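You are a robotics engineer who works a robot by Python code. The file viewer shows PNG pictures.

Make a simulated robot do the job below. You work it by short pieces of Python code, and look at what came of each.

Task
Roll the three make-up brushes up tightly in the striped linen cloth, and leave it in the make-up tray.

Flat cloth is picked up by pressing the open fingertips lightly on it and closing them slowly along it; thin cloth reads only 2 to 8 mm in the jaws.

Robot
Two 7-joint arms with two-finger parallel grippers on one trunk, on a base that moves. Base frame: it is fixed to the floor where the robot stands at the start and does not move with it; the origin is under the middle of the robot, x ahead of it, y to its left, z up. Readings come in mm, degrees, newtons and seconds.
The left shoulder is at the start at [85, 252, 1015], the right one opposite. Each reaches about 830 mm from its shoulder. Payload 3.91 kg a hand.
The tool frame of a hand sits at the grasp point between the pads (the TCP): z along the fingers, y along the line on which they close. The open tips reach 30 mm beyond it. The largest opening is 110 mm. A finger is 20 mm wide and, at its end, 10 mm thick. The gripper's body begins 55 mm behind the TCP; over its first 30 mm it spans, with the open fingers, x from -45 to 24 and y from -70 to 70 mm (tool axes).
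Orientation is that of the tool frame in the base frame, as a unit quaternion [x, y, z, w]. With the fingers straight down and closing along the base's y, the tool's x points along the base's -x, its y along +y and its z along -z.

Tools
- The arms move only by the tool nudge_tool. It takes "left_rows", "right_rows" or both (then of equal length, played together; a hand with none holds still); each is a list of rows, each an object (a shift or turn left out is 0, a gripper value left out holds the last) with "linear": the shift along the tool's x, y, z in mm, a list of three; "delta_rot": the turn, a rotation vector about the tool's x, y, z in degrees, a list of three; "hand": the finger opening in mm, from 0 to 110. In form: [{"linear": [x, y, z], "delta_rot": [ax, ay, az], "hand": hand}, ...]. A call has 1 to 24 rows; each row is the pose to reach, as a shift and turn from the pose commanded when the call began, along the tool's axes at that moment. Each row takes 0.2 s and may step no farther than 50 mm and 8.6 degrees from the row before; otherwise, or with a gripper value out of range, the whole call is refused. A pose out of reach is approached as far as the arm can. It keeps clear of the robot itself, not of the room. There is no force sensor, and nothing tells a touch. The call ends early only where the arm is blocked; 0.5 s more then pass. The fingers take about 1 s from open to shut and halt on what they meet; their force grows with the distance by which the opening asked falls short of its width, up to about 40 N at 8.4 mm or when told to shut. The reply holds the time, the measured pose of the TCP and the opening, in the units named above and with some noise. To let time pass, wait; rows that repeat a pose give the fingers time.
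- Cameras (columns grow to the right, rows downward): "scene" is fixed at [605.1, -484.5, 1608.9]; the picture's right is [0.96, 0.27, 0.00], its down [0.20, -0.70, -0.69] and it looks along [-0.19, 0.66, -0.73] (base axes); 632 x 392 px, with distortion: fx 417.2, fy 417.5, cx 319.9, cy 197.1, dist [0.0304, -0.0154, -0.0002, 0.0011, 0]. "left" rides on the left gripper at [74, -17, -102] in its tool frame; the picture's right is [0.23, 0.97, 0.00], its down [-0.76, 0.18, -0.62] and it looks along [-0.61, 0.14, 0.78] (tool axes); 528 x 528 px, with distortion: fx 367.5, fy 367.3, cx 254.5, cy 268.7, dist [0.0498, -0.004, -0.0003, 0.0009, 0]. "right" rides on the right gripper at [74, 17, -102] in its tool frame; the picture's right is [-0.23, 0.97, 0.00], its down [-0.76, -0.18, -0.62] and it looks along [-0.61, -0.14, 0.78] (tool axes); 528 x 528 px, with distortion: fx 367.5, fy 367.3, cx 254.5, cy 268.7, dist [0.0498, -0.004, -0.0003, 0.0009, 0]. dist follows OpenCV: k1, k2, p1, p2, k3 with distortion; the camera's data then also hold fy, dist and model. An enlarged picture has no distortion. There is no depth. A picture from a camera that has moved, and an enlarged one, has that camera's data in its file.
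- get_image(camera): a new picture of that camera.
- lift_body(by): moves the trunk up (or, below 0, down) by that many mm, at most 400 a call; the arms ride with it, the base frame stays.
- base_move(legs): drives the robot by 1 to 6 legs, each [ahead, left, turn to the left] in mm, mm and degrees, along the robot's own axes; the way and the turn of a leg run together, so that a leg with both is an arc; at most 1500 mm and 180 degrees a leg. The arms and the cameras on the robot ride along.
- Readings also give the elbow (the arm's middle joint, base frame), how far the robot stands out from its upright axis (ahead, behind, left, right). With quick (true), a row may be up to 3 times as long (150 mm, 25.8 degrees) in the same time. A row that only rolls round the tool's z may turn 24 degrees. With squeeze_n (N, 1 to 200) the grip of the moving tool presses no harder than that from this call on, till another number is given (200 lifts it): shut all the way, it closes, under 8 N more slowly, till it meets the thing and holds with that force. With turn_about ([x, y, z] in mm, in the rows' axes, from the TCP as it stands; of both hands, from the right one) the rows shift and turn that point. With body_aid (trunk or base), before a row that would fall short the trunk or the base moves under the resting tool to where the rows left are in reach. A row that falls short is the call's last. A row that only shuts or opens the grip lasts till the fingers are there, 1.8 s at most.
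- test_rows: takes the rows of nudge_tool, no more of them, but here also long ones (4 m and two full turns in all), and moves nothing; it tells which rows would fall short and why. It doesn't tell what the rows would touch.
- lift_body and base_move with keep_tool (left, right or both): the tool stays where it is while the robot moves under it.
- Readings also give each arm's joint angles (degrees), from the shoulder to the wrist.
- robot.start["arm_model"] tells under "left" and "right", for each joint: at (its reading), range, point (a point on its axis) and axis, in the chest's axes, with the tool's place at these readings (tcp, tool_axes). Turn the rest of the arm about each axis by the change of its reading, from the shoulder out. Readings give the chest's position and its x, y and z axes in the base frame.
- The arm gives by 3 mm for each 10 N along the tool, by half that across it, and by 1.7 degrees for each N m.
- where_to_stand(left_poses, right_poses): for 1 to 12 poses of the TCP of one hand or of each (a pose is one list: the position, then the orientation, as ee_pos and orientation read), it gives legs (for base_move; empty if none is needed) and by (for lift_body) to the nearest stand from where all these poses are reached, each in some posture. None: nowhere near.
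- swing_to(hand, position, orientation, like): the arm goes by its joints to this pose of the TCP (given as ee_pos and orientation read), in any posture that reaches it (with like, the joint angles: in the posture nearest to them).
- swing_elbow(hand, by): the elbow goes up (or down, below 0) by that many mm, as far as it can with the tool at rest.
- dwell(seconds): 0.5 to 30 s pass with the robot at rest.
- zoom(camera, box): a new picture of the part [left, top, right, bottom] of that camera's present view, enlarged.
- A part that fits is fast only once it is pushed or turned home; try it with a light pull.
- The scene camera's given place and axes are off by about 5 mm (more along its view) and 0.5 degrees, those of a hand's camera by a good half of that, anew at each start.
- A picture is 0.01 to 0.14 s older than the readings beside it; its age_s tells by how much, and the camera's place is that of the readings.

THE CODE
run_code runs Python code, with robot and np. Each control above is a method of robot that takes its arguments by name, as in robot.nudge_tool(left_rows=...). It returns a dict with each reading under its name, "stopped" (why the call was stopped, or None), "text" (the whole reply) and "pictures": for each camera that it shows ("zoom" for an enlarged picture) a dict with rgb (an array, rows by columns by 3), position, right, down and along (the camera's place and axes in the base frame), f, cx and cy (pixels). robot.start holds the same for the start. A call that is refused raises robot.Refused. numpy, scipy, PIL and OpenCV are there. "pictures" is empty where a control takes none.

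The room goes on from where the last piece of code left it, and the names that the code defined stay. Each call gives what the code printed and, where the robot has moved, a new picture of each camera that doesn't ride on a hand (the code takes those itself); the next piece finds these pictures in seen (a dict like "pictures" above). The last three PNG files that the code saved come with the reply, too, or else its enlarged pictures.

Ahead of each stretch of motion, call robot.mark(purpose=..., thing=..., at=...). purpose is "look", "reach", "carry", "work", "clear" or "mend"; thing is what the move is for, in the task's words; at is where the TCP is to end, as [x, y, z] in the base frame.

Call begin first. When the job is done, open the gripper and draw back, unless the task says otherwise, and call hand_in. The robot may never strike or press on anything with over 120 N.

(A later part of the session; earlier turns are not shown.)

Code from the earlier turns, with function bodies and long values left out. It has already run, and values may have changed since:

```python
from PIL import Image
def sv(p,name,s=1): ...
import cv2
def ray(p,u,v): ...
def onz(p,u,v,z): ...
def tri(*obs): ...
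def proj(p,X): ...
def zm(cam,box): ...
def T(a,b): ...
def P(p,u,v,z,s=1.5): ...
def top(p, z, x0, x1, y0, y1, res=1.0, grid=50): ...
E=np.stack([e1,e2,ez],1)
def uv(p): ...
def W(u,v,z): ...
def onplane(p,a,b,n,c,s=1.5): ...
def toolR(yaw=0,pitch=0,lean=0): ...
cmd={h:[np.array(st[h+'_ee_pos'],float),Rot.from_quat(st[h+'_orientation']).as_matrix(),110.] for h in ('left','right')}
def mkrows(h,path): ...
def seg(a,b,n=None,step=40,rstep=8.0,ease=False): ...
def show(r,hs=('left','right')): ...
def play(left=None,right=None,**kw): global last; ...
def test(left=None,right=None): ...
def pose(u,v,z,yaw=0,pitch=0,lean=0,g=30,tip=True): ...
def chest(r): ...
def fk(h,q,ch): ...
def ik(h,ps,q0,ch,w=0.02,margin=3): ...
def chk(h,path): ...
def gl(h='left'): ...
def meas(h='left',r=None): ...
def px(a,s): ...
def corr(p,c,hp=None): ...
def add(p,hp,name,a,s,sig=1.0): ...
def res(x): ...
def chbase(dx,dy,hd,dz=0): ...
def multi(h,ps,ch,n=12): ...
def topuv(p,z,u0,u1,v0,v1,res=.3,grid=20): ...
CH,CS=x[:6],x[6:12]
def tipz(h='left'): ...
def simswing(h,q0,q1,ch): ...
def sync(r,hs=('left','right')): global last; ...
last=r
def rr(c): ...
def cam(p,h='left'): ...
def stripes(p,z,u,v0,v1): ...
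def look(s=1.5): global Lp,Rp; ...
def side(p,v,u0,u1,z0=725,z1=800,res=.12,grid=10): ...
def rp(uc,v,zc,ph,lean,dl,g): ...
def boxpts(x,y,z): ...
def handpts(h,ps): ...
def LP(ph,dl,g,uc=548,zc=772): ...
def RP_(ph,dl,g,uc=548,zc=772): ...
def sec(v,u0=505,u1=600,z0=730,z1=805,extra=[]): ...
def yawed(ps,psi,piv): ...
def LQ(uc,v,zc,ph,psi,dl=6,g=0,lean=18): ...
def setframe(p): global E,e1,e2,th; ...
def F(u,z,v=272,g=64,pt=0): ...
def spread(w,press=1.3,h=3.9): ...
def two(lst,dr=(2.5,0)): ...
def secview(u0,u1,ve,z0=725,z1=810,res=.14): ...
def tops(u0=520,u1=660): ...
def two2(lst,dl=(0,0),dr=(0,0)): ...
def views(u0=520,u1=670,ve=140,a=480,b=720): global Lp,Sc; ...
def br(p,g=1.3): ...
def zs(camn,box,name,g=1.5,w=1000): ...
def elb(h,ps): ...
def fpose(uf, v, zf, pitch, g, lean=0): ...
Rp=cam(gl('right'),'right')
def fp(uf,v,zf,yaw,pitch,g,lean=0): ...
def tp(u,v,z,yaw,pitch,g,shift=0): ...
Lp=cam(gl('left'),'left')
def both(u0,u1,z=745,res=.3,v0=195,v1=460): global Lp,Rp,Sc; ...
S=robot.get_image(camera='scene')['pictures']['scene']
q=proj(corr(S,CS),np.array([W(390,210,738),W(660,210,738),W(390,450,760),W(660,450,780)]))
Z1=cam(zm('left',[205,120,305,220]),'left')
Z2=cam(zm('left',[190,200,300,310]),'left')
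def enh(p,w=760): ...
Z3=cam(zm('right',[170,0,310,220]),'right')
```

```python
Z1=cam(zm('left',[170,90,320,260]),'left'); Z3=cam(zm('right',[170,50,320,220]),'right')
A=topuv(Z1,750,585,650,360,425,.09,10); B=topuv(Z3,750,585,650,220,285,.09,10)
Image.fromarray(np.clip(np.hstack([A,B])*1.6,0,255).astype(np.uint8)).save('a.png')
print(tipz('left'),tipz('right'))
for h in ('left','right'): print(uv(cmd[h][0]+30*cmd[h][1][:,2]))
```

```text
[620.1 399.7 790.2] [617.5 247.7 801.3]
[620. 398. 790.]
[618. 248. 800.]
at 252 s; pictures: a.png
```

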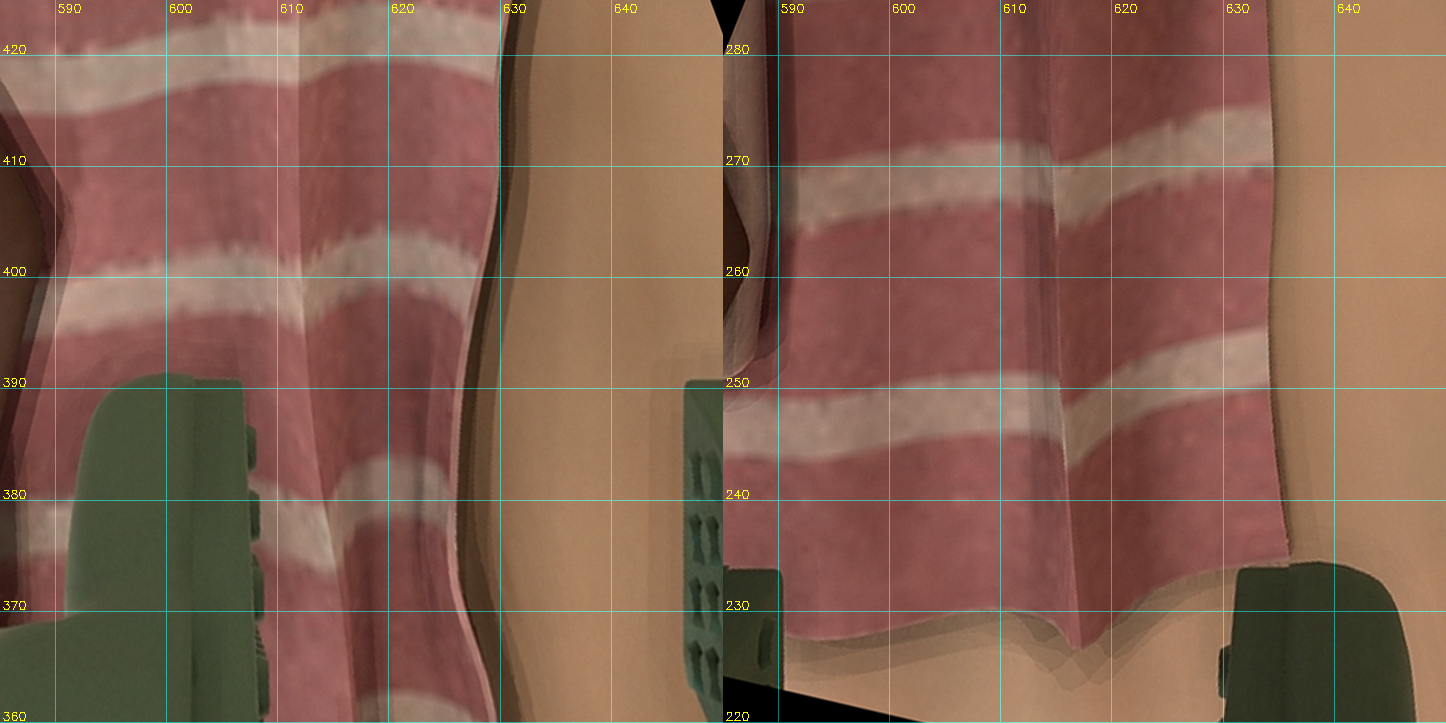

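```python
VL,VR=394,250
Lp_=[fp(619.5,VL,768,0,0,32),fp(619.5,VL,753,0,0,32),fp(619.5,VL,746,0,0,32),fp(619.5,VL,741.8,0,0,32)]
Rp_=[fp(622.5,VR,772,0,0,32),fp(622.5,VR,754,0,0,32),fp(622.5,VR,746,0,0,32),fp(622.5,VR,741.2,0,0,32)]
print(chk('left',Lp_),chk('right',Rp_))
test(left=Lp_,right=Rp_)
```

```text
(4, [np.float64(27.207535720825565), np.float64(4.1260922447789335e-16)]) (4, [np.float64(34.75989067876938), np.float64(4.1227960304470736e-16)])
every row is in reach
at 252 s; pictures: scene
```

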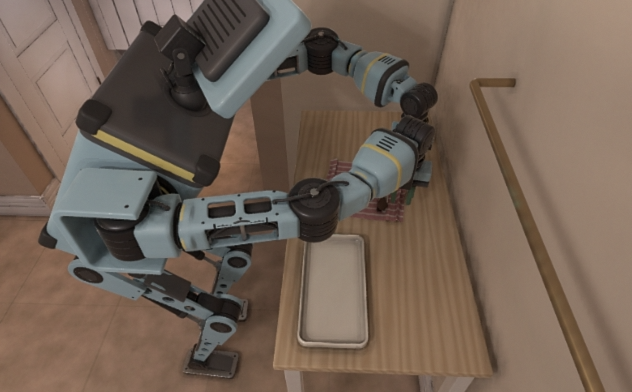

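```python
robot.mark(purpose='reach',thing='far edge of the striped linen cloth',at=list(map(float,Lp_[-1][0])))
play(left=Lp_,right=Rp_)
print(tipz('left'),tipz('right'))
def close2(name='a.png',boxl=[160,130,360,330],boxr=[150,130,350,330],w=760):
    global Z1,Z3
    Z1=cam(zm('left',boxl),'left'); Z3=cam(zm('right',boxr),'right')
    Image.fromarray(np.hstack([enh(Z1,w),enh(Z3,w)])).save(name)
close2('c.png')
both(520,680,745,0.35)
```

```text
left uvz [635.4 394.8 772. ] err [-0.1  0.8  0.2] rerr [ 0.2 -0.   0. ] w 32.6 elbow [325.9, 531.4, 1010.9] q [124.6, 20.5, -101.3, 58.9, 95.7, -80.2, -61.4]
right uvz [640.  250.3 771.7] err [1.5 0.3 0.5] rerr [0.2 0.2 0.2] w 32.0 elbow [430.2, 46.6, 983.8] q [118.2, -11.4, -87.5, 32.4, -96.4, 86.7, -36.9]
t 253.5 stopped None chest [70.1, 126.1, 1029.7]
[635.4 394.9 742. ] [639.9 250.4 741.7]
at 254 s; pictures: scene, c.png, a.png, b.png
```

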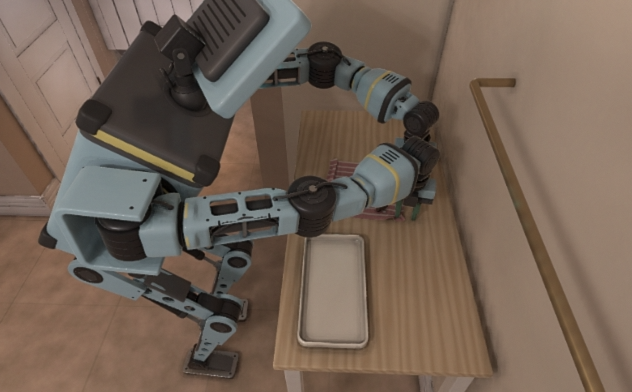

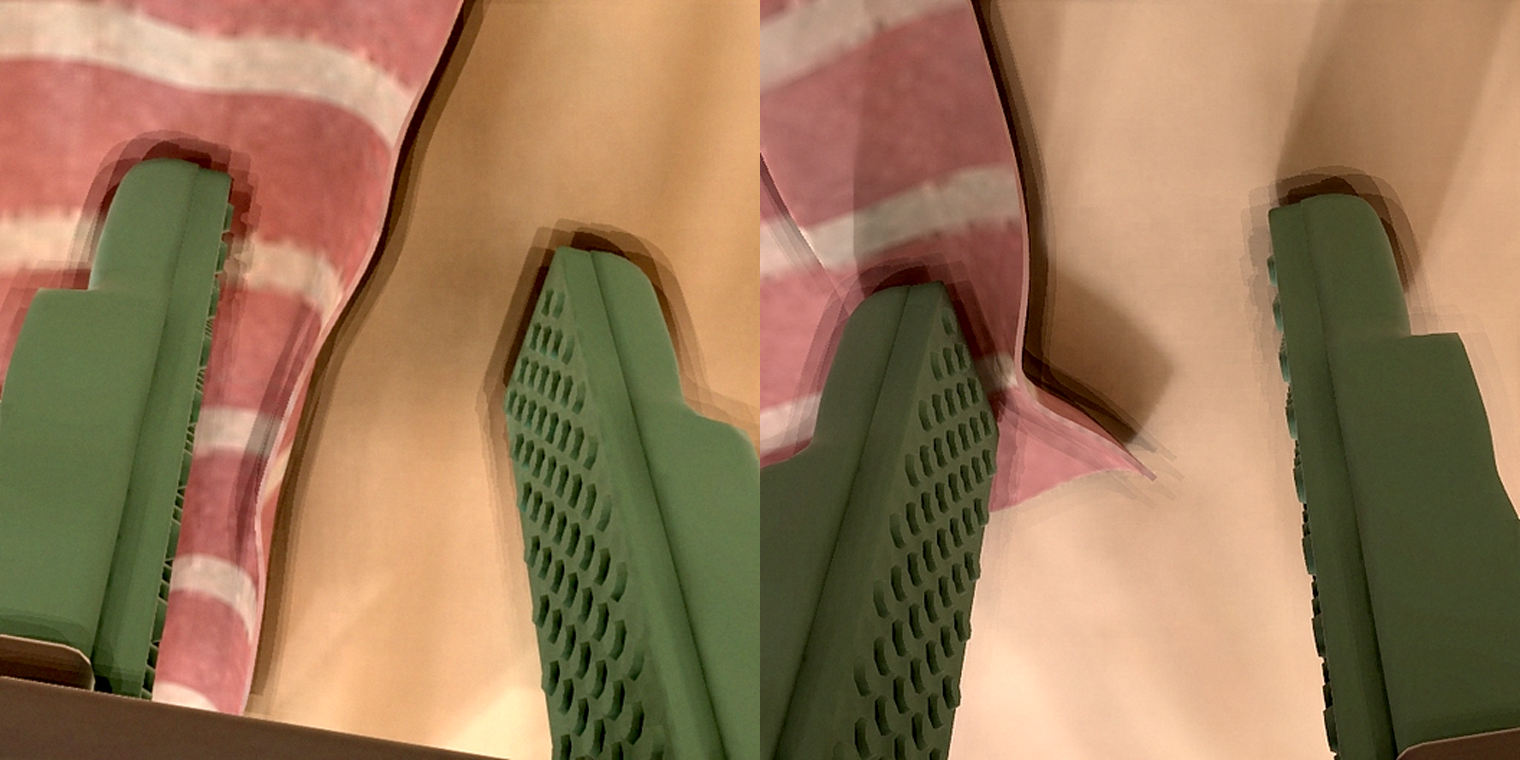

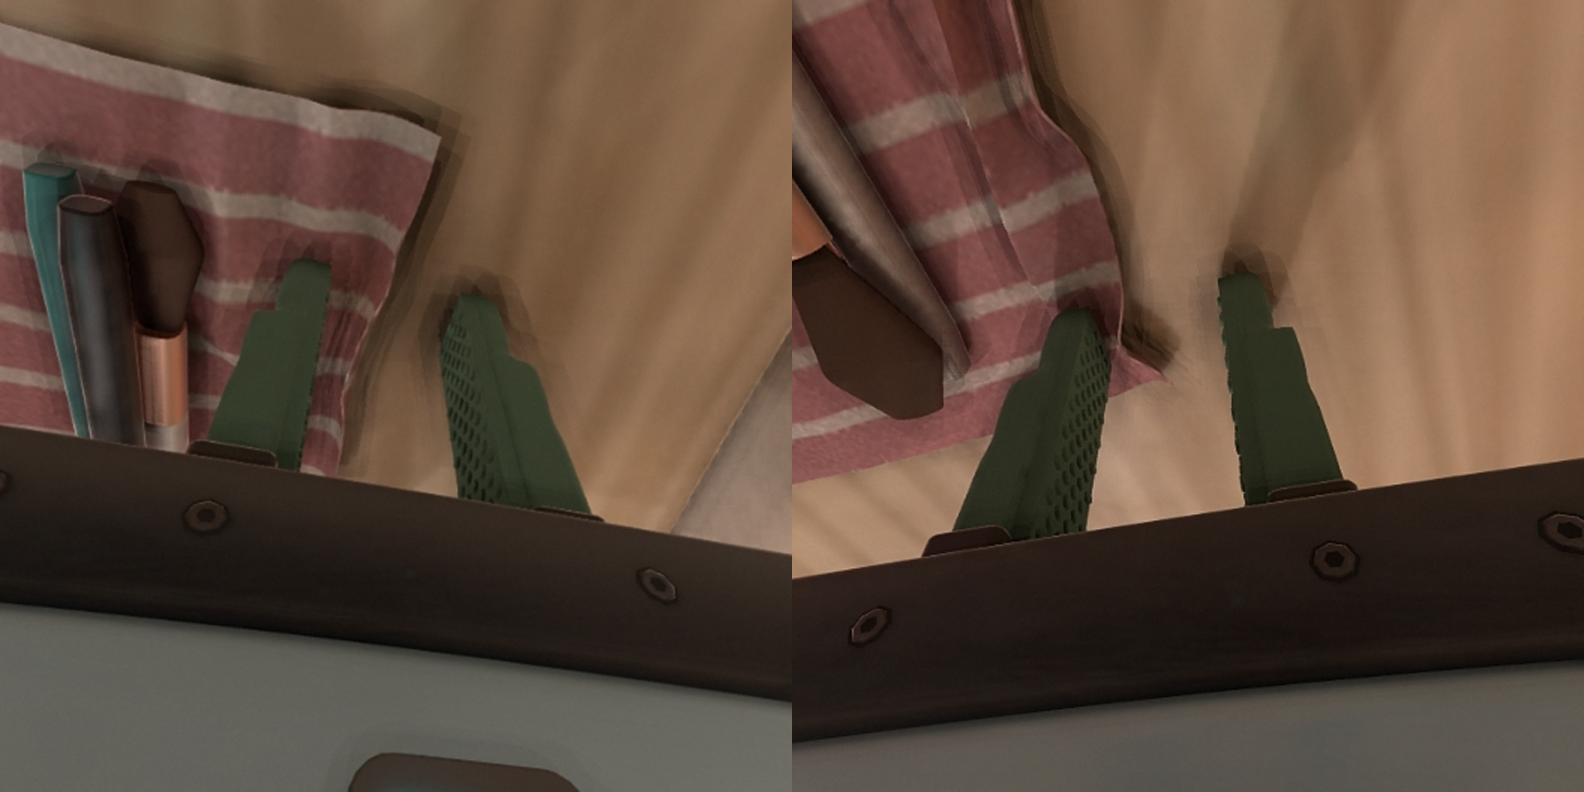

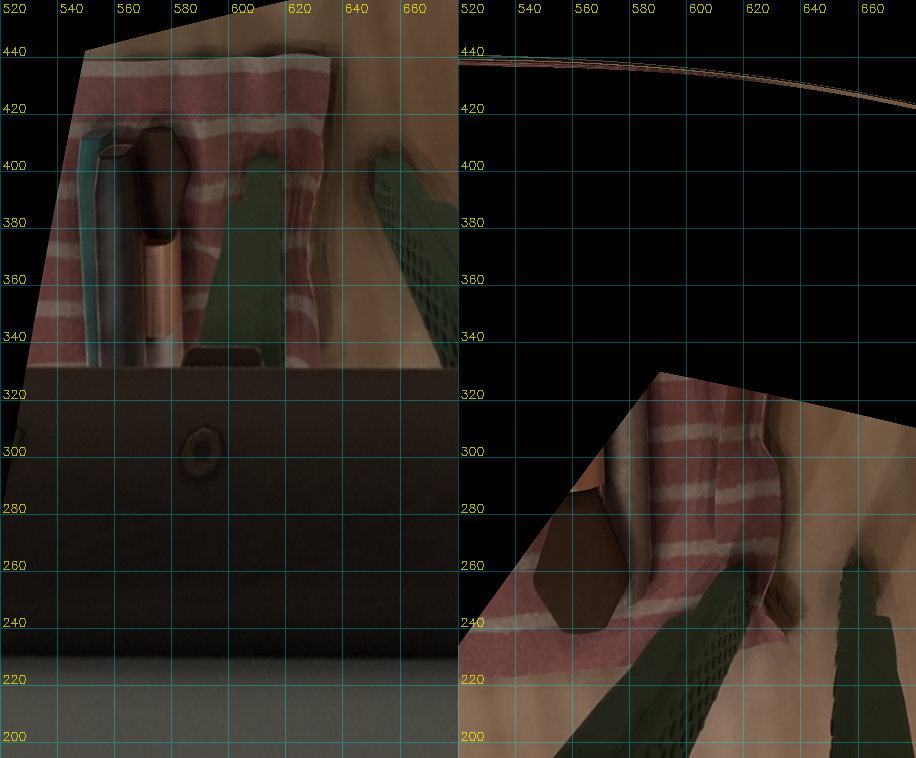

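```python
gs=[25,18,12,6,0,0]
def fpc(uf,v,z,g): 
    p=fp(uf,v,z,0,0,max(g,2)); p[2]=g; return p
Lp_=[fpc(620.5,VL,741.8,g) for g in gs]
Rp_=[fpc(622.0,VR,741.2,g) for g in gs]
robot.mark(purpose='reach',thing='far edge of the striped linen cloth',at=list(map(float,Lp_[-1][0])))
play(left=Lp_,right=Rp_,squeeze_n=20)
print(tipz('left'),tipz('right'))
close2('c.png')
both(520,680,745,0.35)
```

```text
left uvz [621.8 396.7 772.2] err [0.3 2.7 0.4] rerr [ 0.1 -0.2  0.3] w 1.6 elbow [316.3, 542.8, 1017.1] q [125.5, 23.3, -102.8, 64.8, 95.8, -78.9, -58.3]
right uvz [624.3 248.9 770.6] err [ 1.3 -1.1 -0.6] rerr [-0.1 -0.1  0.3] w 1.1 elbow [441.5, 25.8, 981.3] q [117.8, -7.6, -87.9, 42.2, -96.9, 86.9, -31.0]
t 255.6 stopped None chest [69.3, 126.7, 1030.1]
[621.9 396.7 742.2] [624.3 248.8 740.6]
at 256 s; pictures: scene, c.png, a.png, b.png
```

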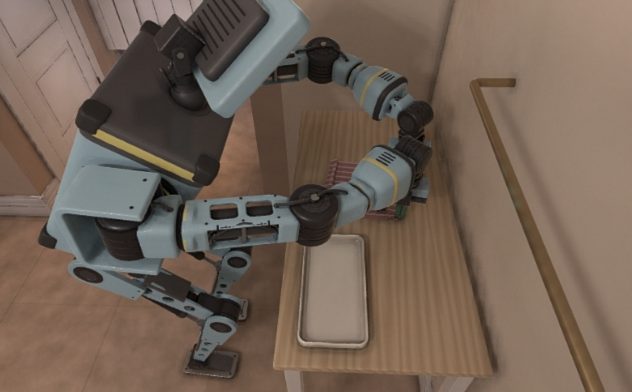

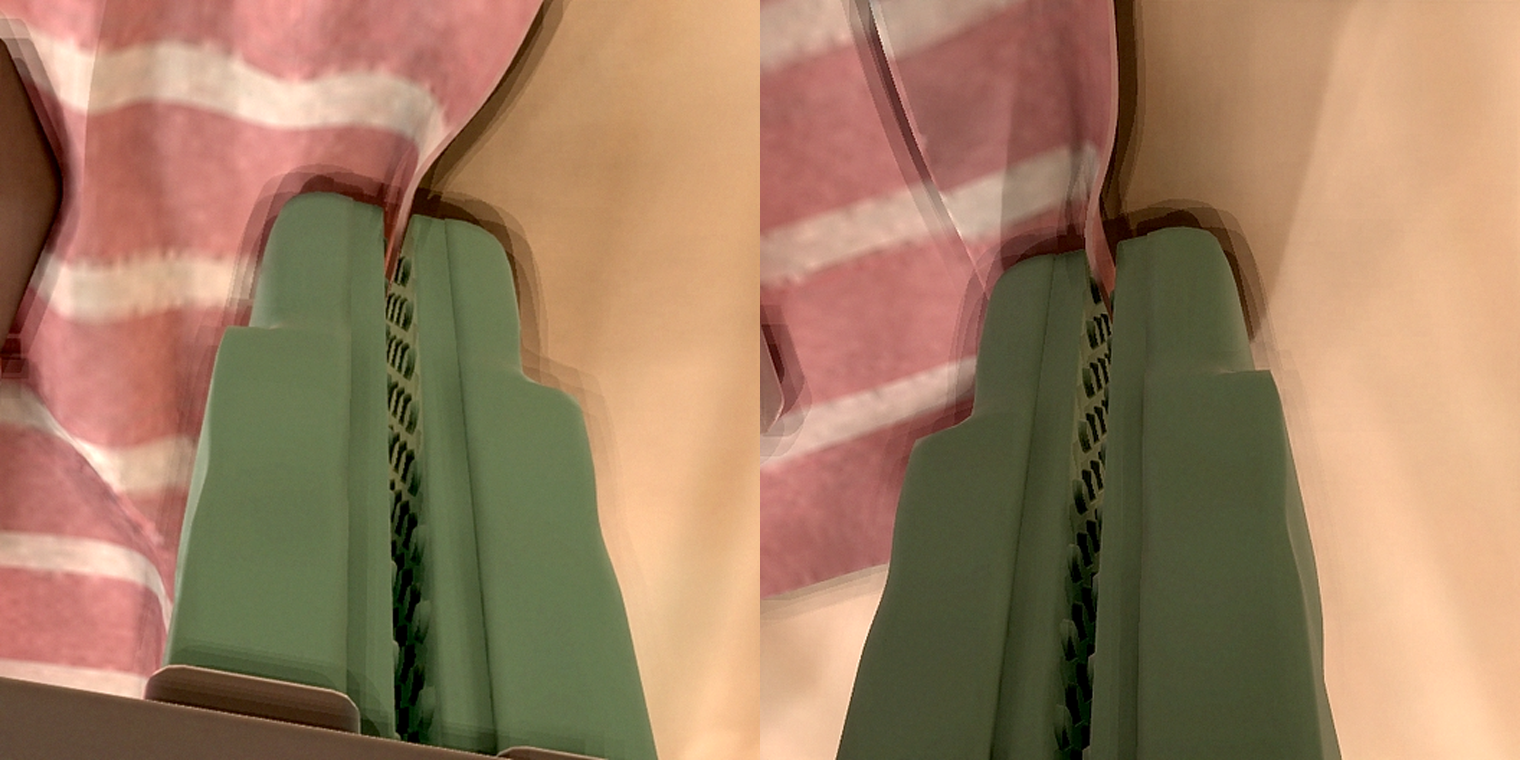

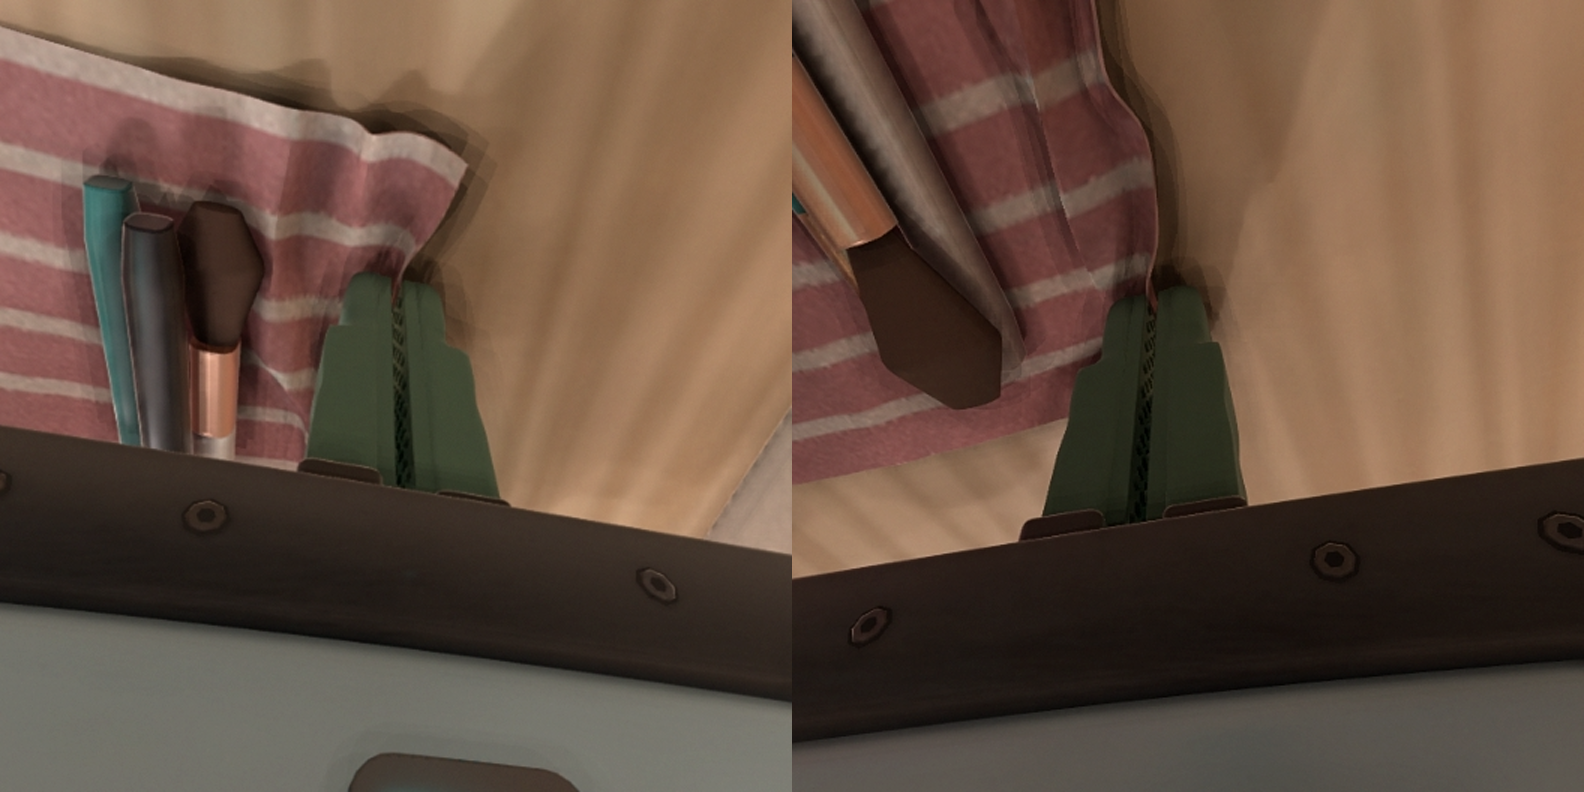

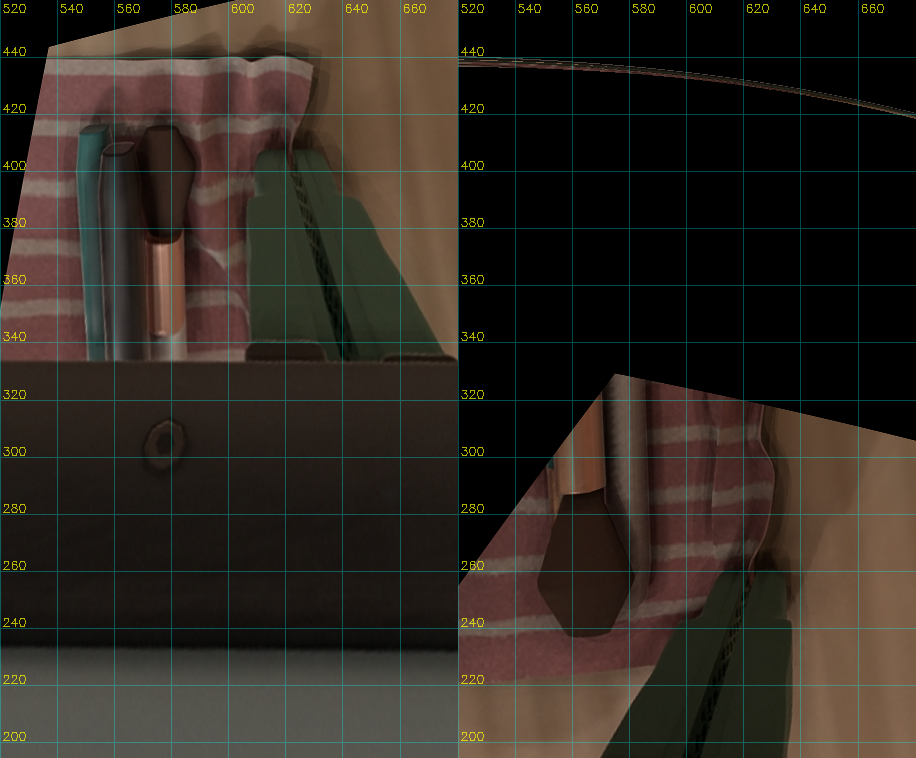

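```python
way=[(620,757,-6,0),(614,772,-13.5,0),(602,783,-21,0),(587,787,-28.5,0),(573,785,-36,0),(562,779,-43,0),(554,772,-49,0)]
P=two2(way,dl=(0,0),dr=(1,0))
print(chk('left',P['left']),chk('right',P['right']))
def ok(**P):
    a={}
    for h,x in P.items(): a[h+'_rows']=mkrows(h,x)
    t=robot.test_rows(**a)['text']; 
    if not t.startswith('every row is in reach'): print(t); return False
    return True
if ok(**P):
    robot.mark(purpose='work',thing='fold the far edge of the cloth over the three brushes',at=list(map(float,P['left'][-1][0])))
    play(**P)
    print(tipz('left'),tipz('right'))
    close2('c.png',[130,90,400,360],[120,90,390,360])
    both(500,660,752,0.35)
```

```text
(7, [np.float64(18.71277060858595), np.float64(7.499999999999999)]) (7, [np.float64(18.712770608586062), np.float64(7.499999999999999)])
left uvz [533.1 396.1 791.4] err [ 1.7  2.1 -0.3] rerr [-0.1  0.  -0. ] w 1.6 elbow [196.7, 666.2, 1000.6] q [123.8, 51.9, -108.1, 124.5, 27.3, -61.0, -4.7]
right uvz [532.  250.8 791.8] err [-0.3  0.8  0.1] rerr [ 0.2 -0.1 -0. ] w 1.7 elbow [457.1, -11.6, 1009.2] q [125.0, -0.8, -107.4, 98.8, -138.3, 92.6, 25.7]
t 257.5 stopped None chest [69.8, 125.3, 1027.4]
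[555.7 396.  771.7] [554.7 250.9 772.1]
at 258 s; pictures: scene, c.png, a.png, b.png
```

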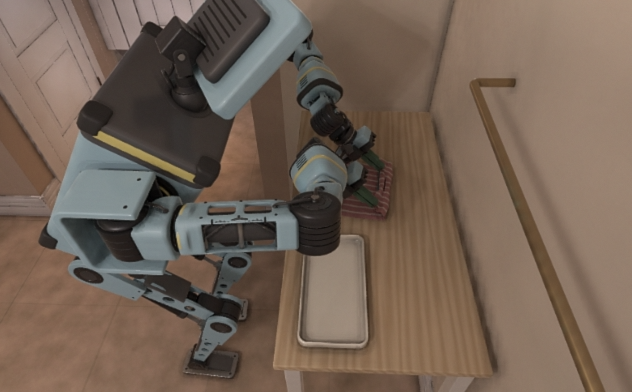

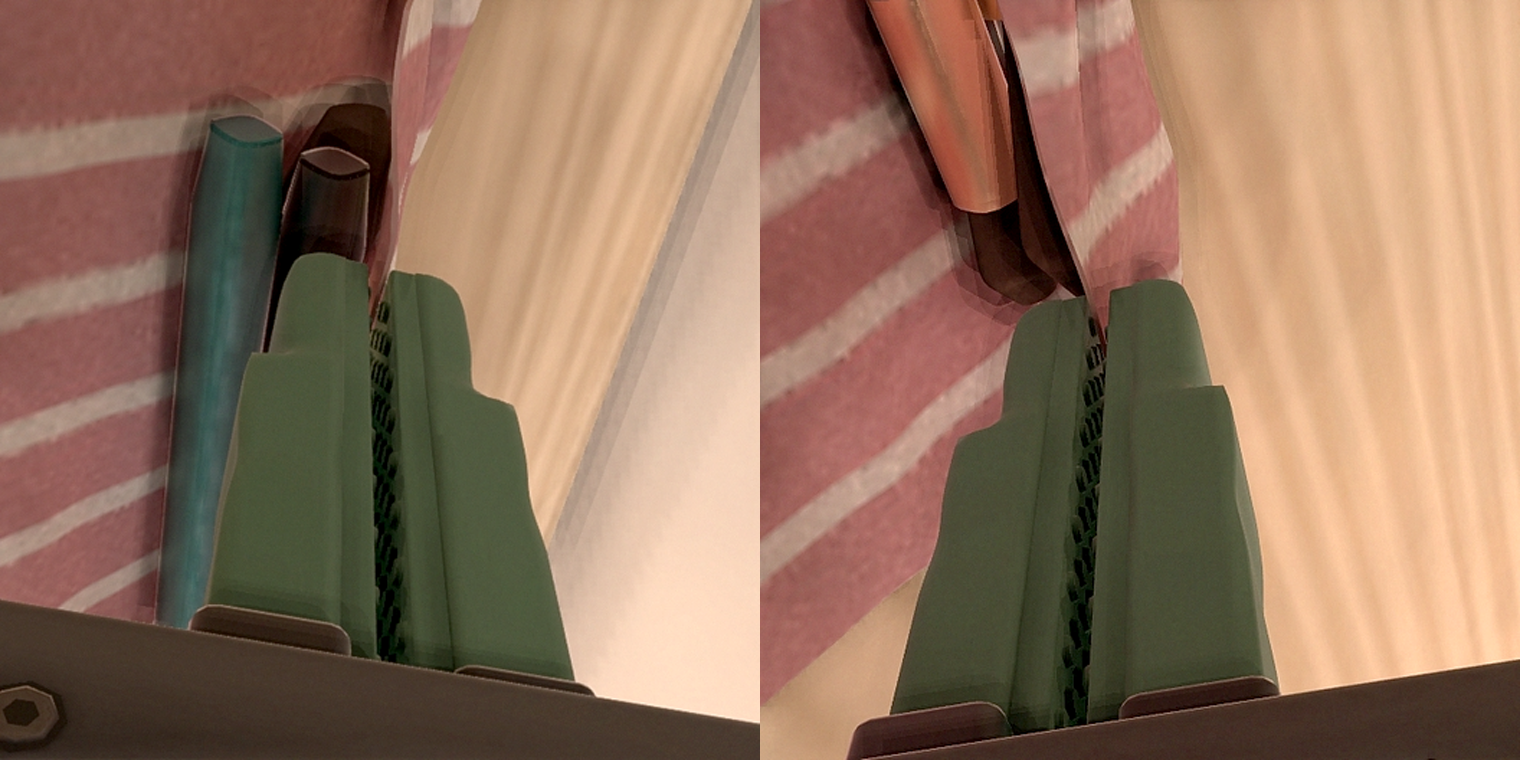

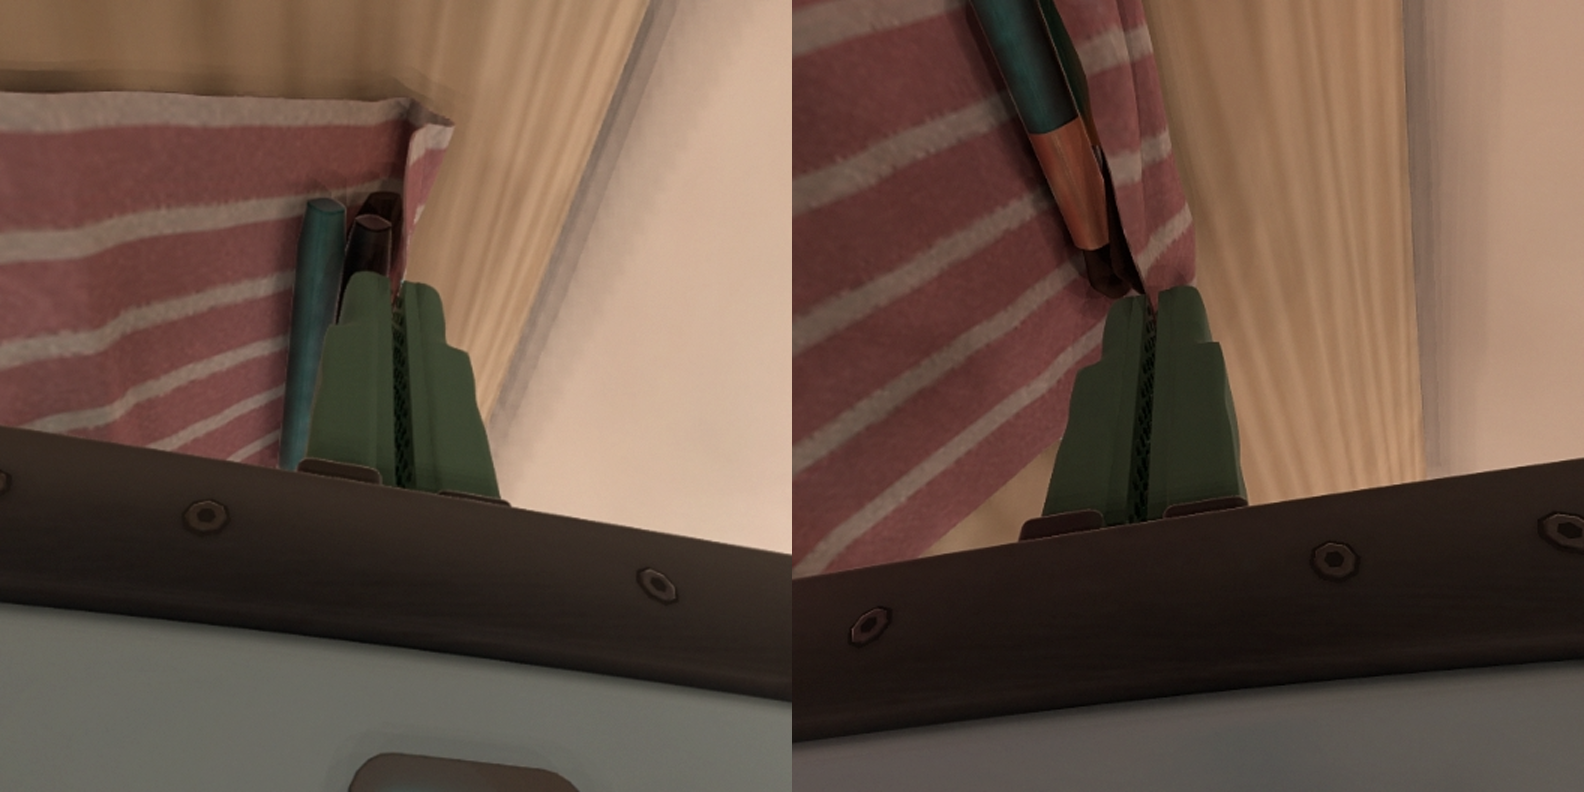

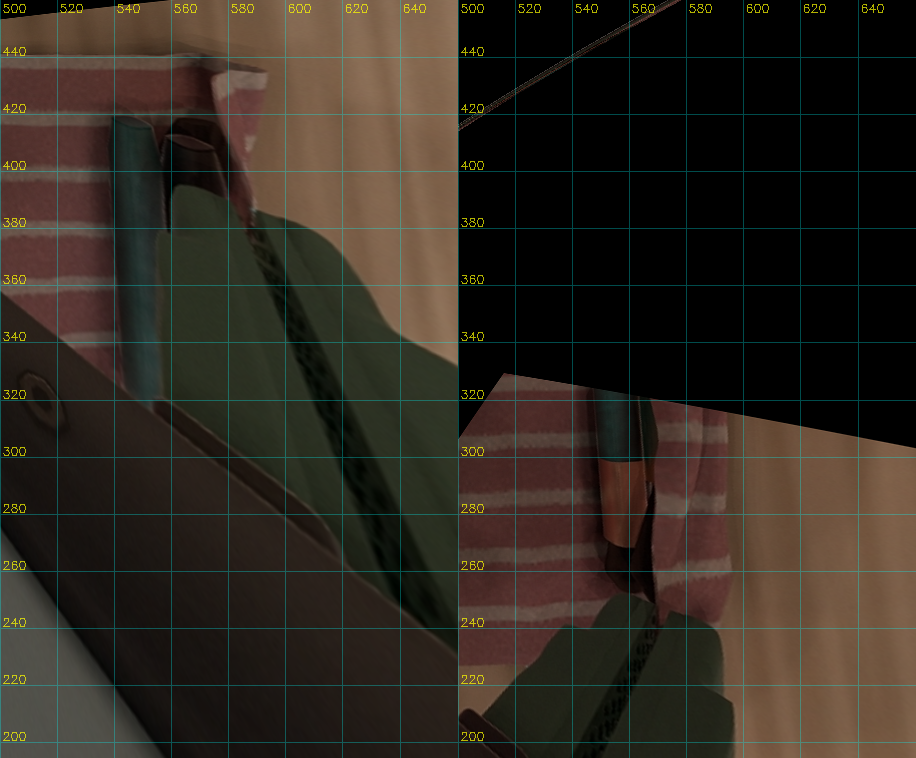

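```python
zs('scene',[220,20,420,170],'a.png',1.3,1100)
zs('scene',[345,140,410,225],'b.png',1.5,800)
Image.fromarray(br({'rgb':secview(520,620,228,z1=800,res=.1)},1.5)).save('c.png')
print(last['text'])
```

```text
t: 257.5
left_ee_pos: [509.4, 426.1, 791.4]
left_orientation: [0.625, 0.662, 0.301, 0.285]
left_gripper_width: 1.6
left_joint angles: [123.8, 51.9, -108.1, 124.5, 27.3, -61.0, -4.7]
left_elbow: [196.7, 666.2, 1000.6]
right_ee_pos: [516.7, 281.0, 791.8]
right_orientation: [0.625, 0.661, 0.303, 0.284]
right_gripper_width: 1.7
right_joint angles: [125.0, -0.8, -107.4, 98.8, -138.3, 92.6, 25.7]
right_elbow: [457.1, -11.6, 1009.2]
left joints allow a turn about the tool's z of: [200.0, -280.0]
right joints allow a turn about the tool's z of: [170.0, -100.0]
trunk travel left (down, up): [-277.0, 237.0]
robot x, y, heading: [1.6, 110.2, 12.8]
stands out: [593.0, 319.0, 567.0, 313.0]
chest position: [69.8, 125.3, 1027.4]
chest axes: [[0.8004, 0.1804, -0.5716], [-0.2198, 0.9755, 0.0001], [0.5577, 0.1255, 0.8205]]
at 258 s; pictures: a.png, b.png, c.png
```

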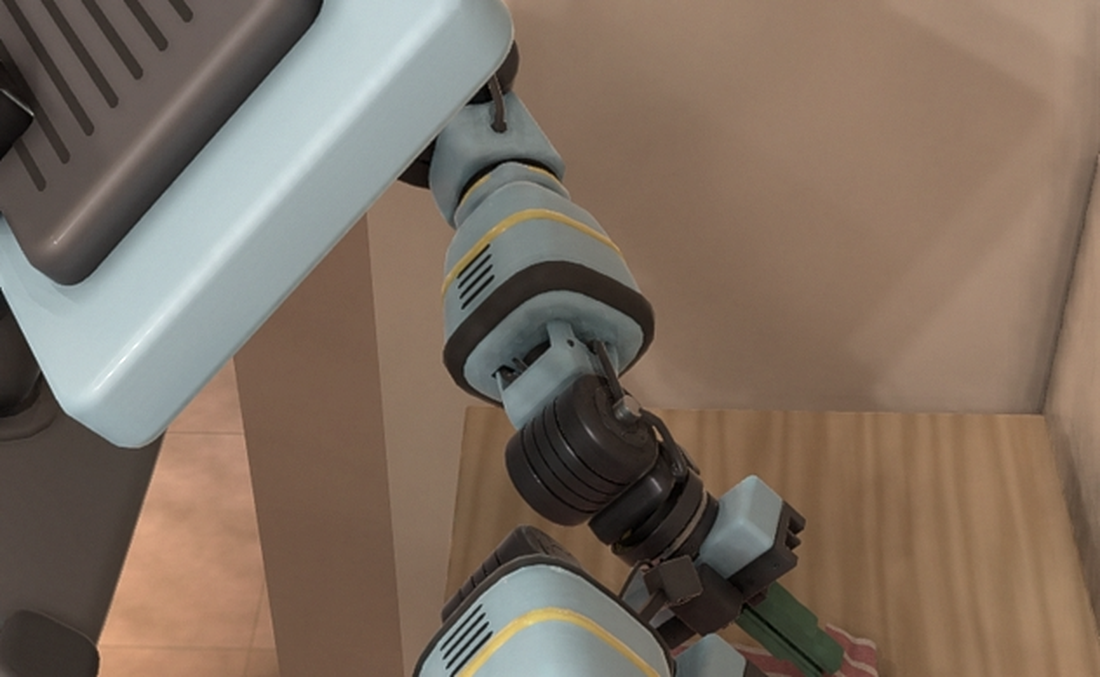

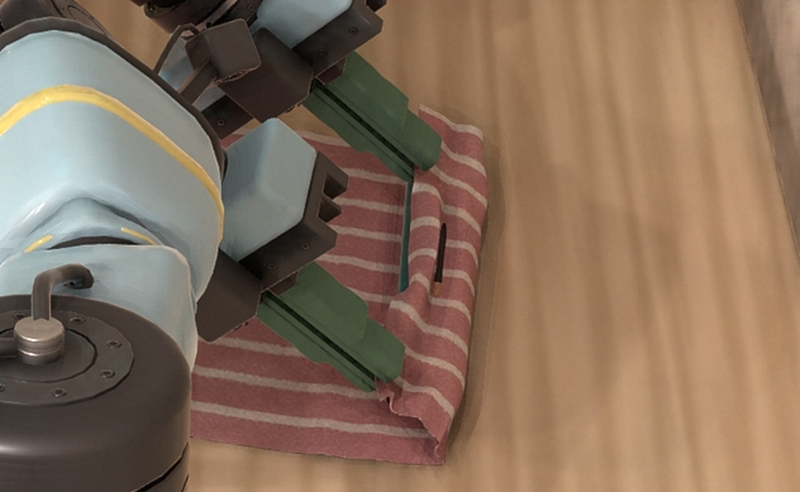

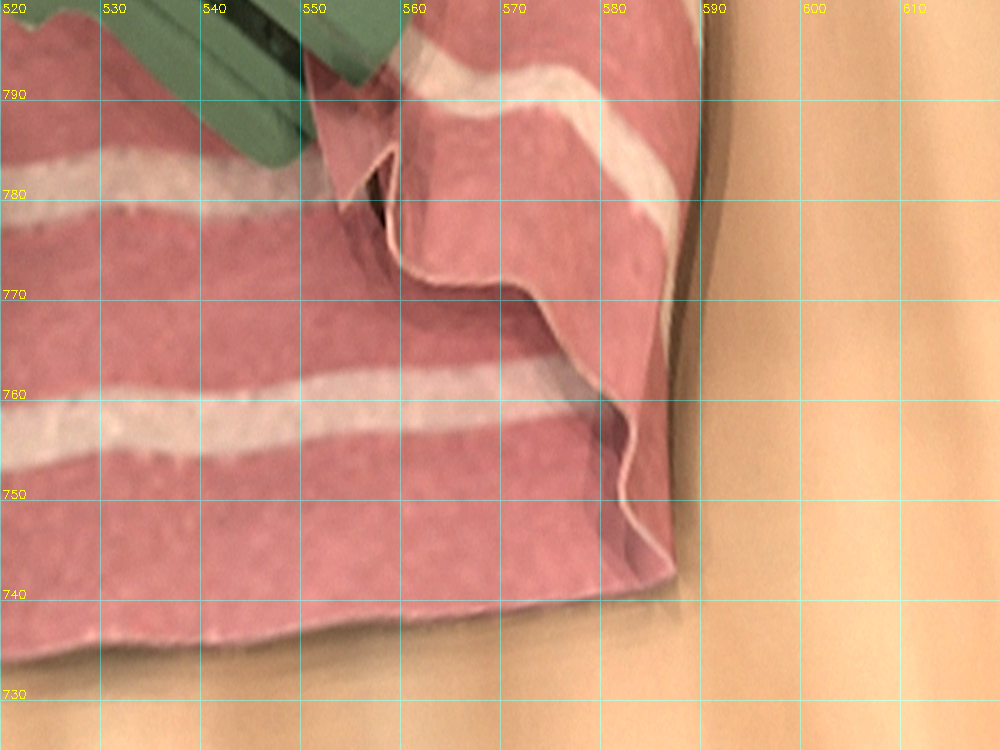

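```python
def PL(u,z,pt,g,v=None,lean=0): return pose(u,VL if v is None else v,z,0,pt,lean,g)
def PR(u,z,pt,g,v=None,lean=0): return pose(u,VR if v is None else v,z,0,pt,lean,g)
L=[PL(554,772,-49,12),PL(546,778,-48,12),PL(543,786,-41,12),PL(546,792,-33,12,393),PL(550,795,-25,12,391),PL(554,796,-17,12,389),PL(557,796,-9,12,387),PL(559,795,-2,12,385),PL(560,794,0,12,384)]
R=[PR(555,772,-49,12),PR(547,778,-48,12),PR(544,786,-41,12,250,-2),PR(548,792,-34,12,253,-5),PR(553,795,-27,12,257,-8),PR(558,796,-20,12,262,-11),PR(562,796,-13,12,267,-14),PR(565,795,-6,12,272,-17),PR(566,794,0,12,276,-19)]
print(chk('left',L),chk('right',R))
if ok(left=L,right=R):
    robot.mark(purpose='reach',thing='the cloth folded over the brushes, to roll it',at=list(map(float,L[-1][0])))
    play(left=L,right=R)
    print(tipz('left'),tipz('right'))
    both(500,660,758,0.35)
    zs('scene',[345,140,410,225],'c.png',1.5,800)
```

```text
(9, [np.float64(10.667662853732896), np.float64(8.000000000000004)]) (9, [np.float64(10.810595376060977), np.float64(7.615037886493786)])
left uvz [561.4 385.8 826.3] err [1.4 1.8 2.3] rerr [-0.1  0.2  0.3] w 11.9 elbow [280.9, 587.6, 1059.0] q [134.4, 32.0, -105.1, 85.9, 99.2, -80.9, -47.3]
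right uvz [565.3 266.9 822.5] err [-0.7  0.7  0.1] rerr [ 0.1 -0.1  0.1] w 11.6 elbow [465.2, -60.0, 983.2] q [118.0, 8.0, -82.7, 75.7, -93.6, 76.0, -14.0]
t 260.2 stopped None chest [69.6, 124.7, 1029.2]
[561.3 385.8 796.3] [565.3 276.7 794.1]
at 260 s; pictures: scene, a.png, b.png, c.png
```

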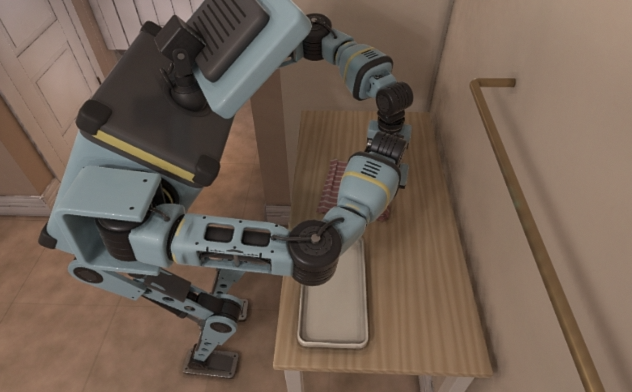

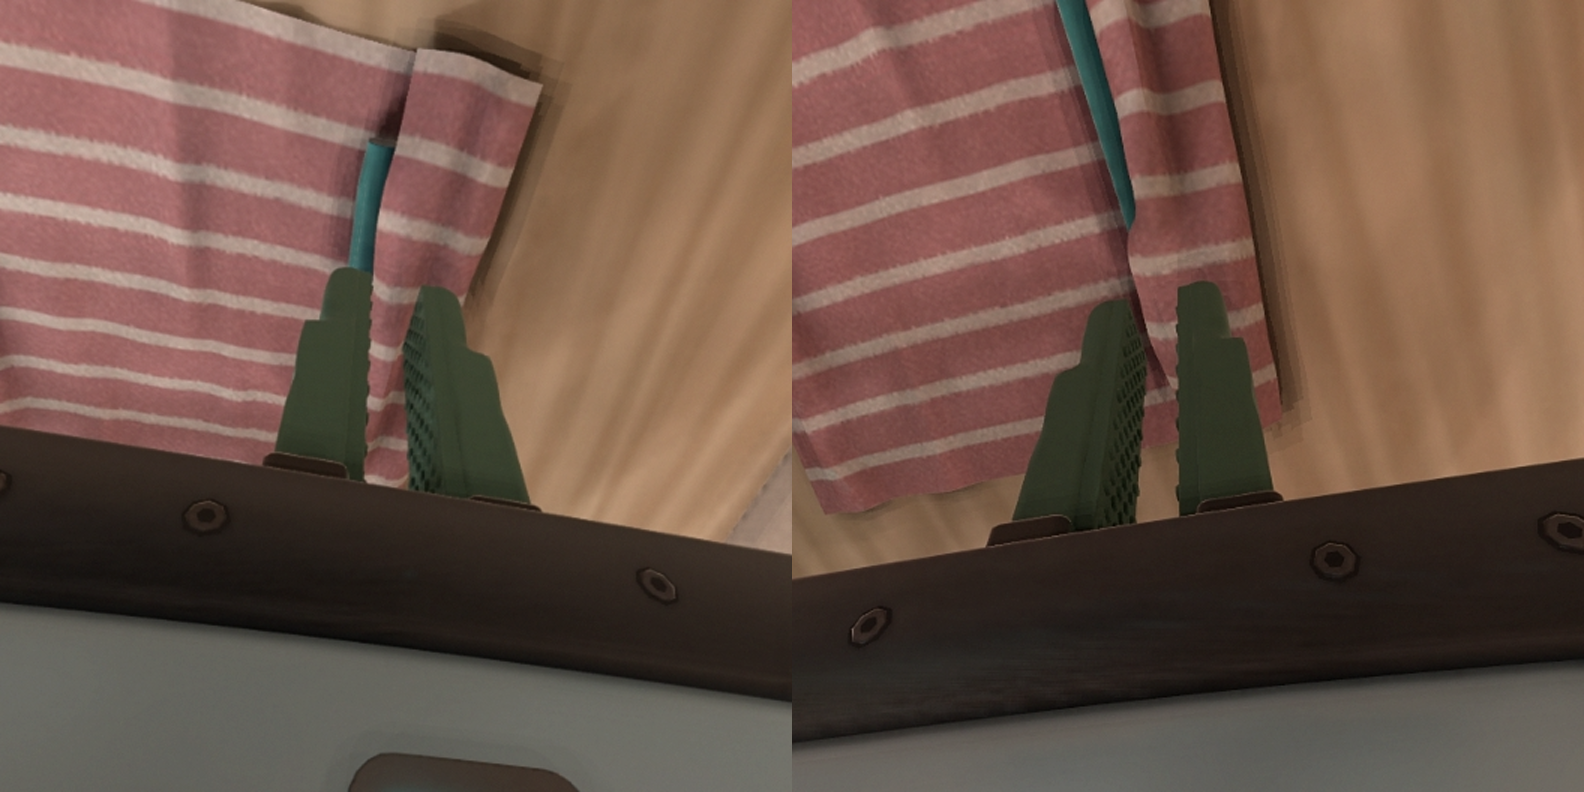

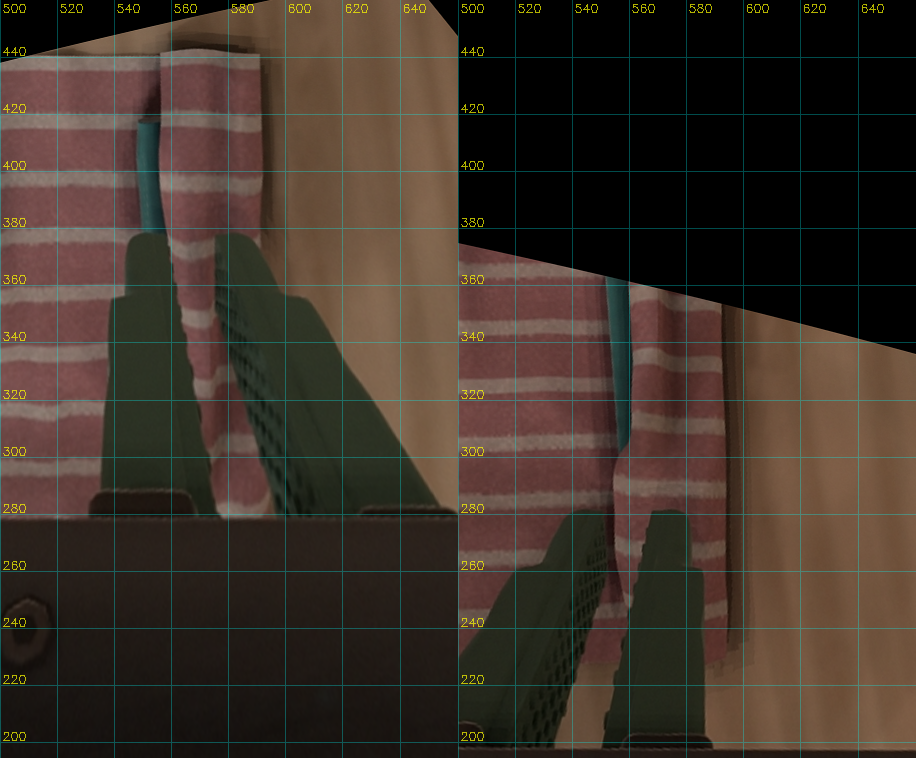

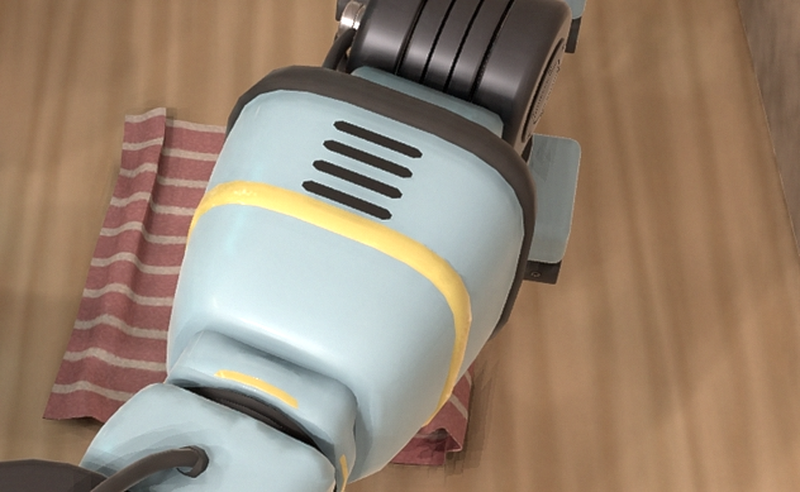

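```python
Z1=cam(zm('left',[200,20,400,220]),'left'); Z2=cam(zm('left',[190,140,380,330]),'left'); Z3=cam(zm('right',[160,0,360,200]),'right');Z4=cam(zm('right',[160,120,360,320]),'right')
print(uv(Z1['position']),uv(Z3['position']))
Image.fromarray(np.vstack([np.hstack([enh(Z1,640),enh(Z3,640)]),np.hstack([enh(Z2,640),enh(Z4,640)])])).save('a.png')
def stripes(p,u,z,v0,v1):
    vs=np.arange(v0,v1,.2); X=np.stack([np.full(len(vs),u),vs,np.full(len(vs),z)],1)@E.T
    q=proj(p,X).astype(np.float32)
    im=cv2.GaussianBlur(p['rgb'],(0,0),.8).astype(np.float32)
    c=cv2.remap(im,q[:,0][None],q[:,1][None],cv2.INTER_LINEAR)[0]
    s=c[:,1]/(c[:,0]+1)
    m=(s>.66)&(s<.95)&(c[:,0]>c[:,1]); out=[];i=0
    while i<len(vs):
        if m[i]:
            j=i
            while j<len(vs) and m[j]: j+=1
            if 12<j-i<50: out.append(round(float(vs[i:j].mean()),1))
            i=j
        else: i+=1
    return out
for u in (520,535): print('L tail',u,stripes(Lp,u,740,260,445))
for u in (562,566,570,575,580,586): print('L flap',u,stripes(Lp,u,760,260,445))
for u in (520,535): print('R tail',u,stripes(Rp,u,740,215,380))
for u in (563,567,572,577,583,589): print('R flap',u,stripes(Rp,u,760,215,380))
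```

```text
[543.5 458.4 929. ] [584.1 303.4 938.6]
L tail 520 [261.3, 279.4, 301.9, 323.3, 346.5, 369.1, 391.3]
L tail 535 [324.7, 347.4, 369.3, 391.3, 413.2]
L flap 562 [287.5, 373.3, 396.8, 419.0, 440.9]
L flap 566 [349.8, 372.8, 396.5, 418.9, 441.1]
L flap 570 [349.4, 373.5, 396.6, 419.1, 440.6]
L flap 575 [304.2, 328.8, 396.9, 418.6, 440.1]
L flap 580 [307.0, 396.3, 418.0, 440.4]
L flap 586 [306.7, 315.7, 395.7, 417.2, 440.3]
R tail 520 [260.9, 283.1, 305.7, 327.7, 349.7, 371.5]
R tail 535 [283.8, 306.0, 327.7, 349.7, 370.6]
R flap 563 [289.8, 313.1, 334.8, 356.8]
R flap 567 [277.6, 289.4, 312.3, 335.3, 356.8]
R flap 572 [289.6, 311.6, 334.0, 355.8]
R flap 577 [289.4, 311.0, 332.3, 353.5]
R flap 583 [267.5, 289.1, 311.1, 332.4, 353.1]
R flap 589 [247.0, 268.0, 288.9, 311.0, 332.6, 352.5]
at 260 s; pictures: a.png
```

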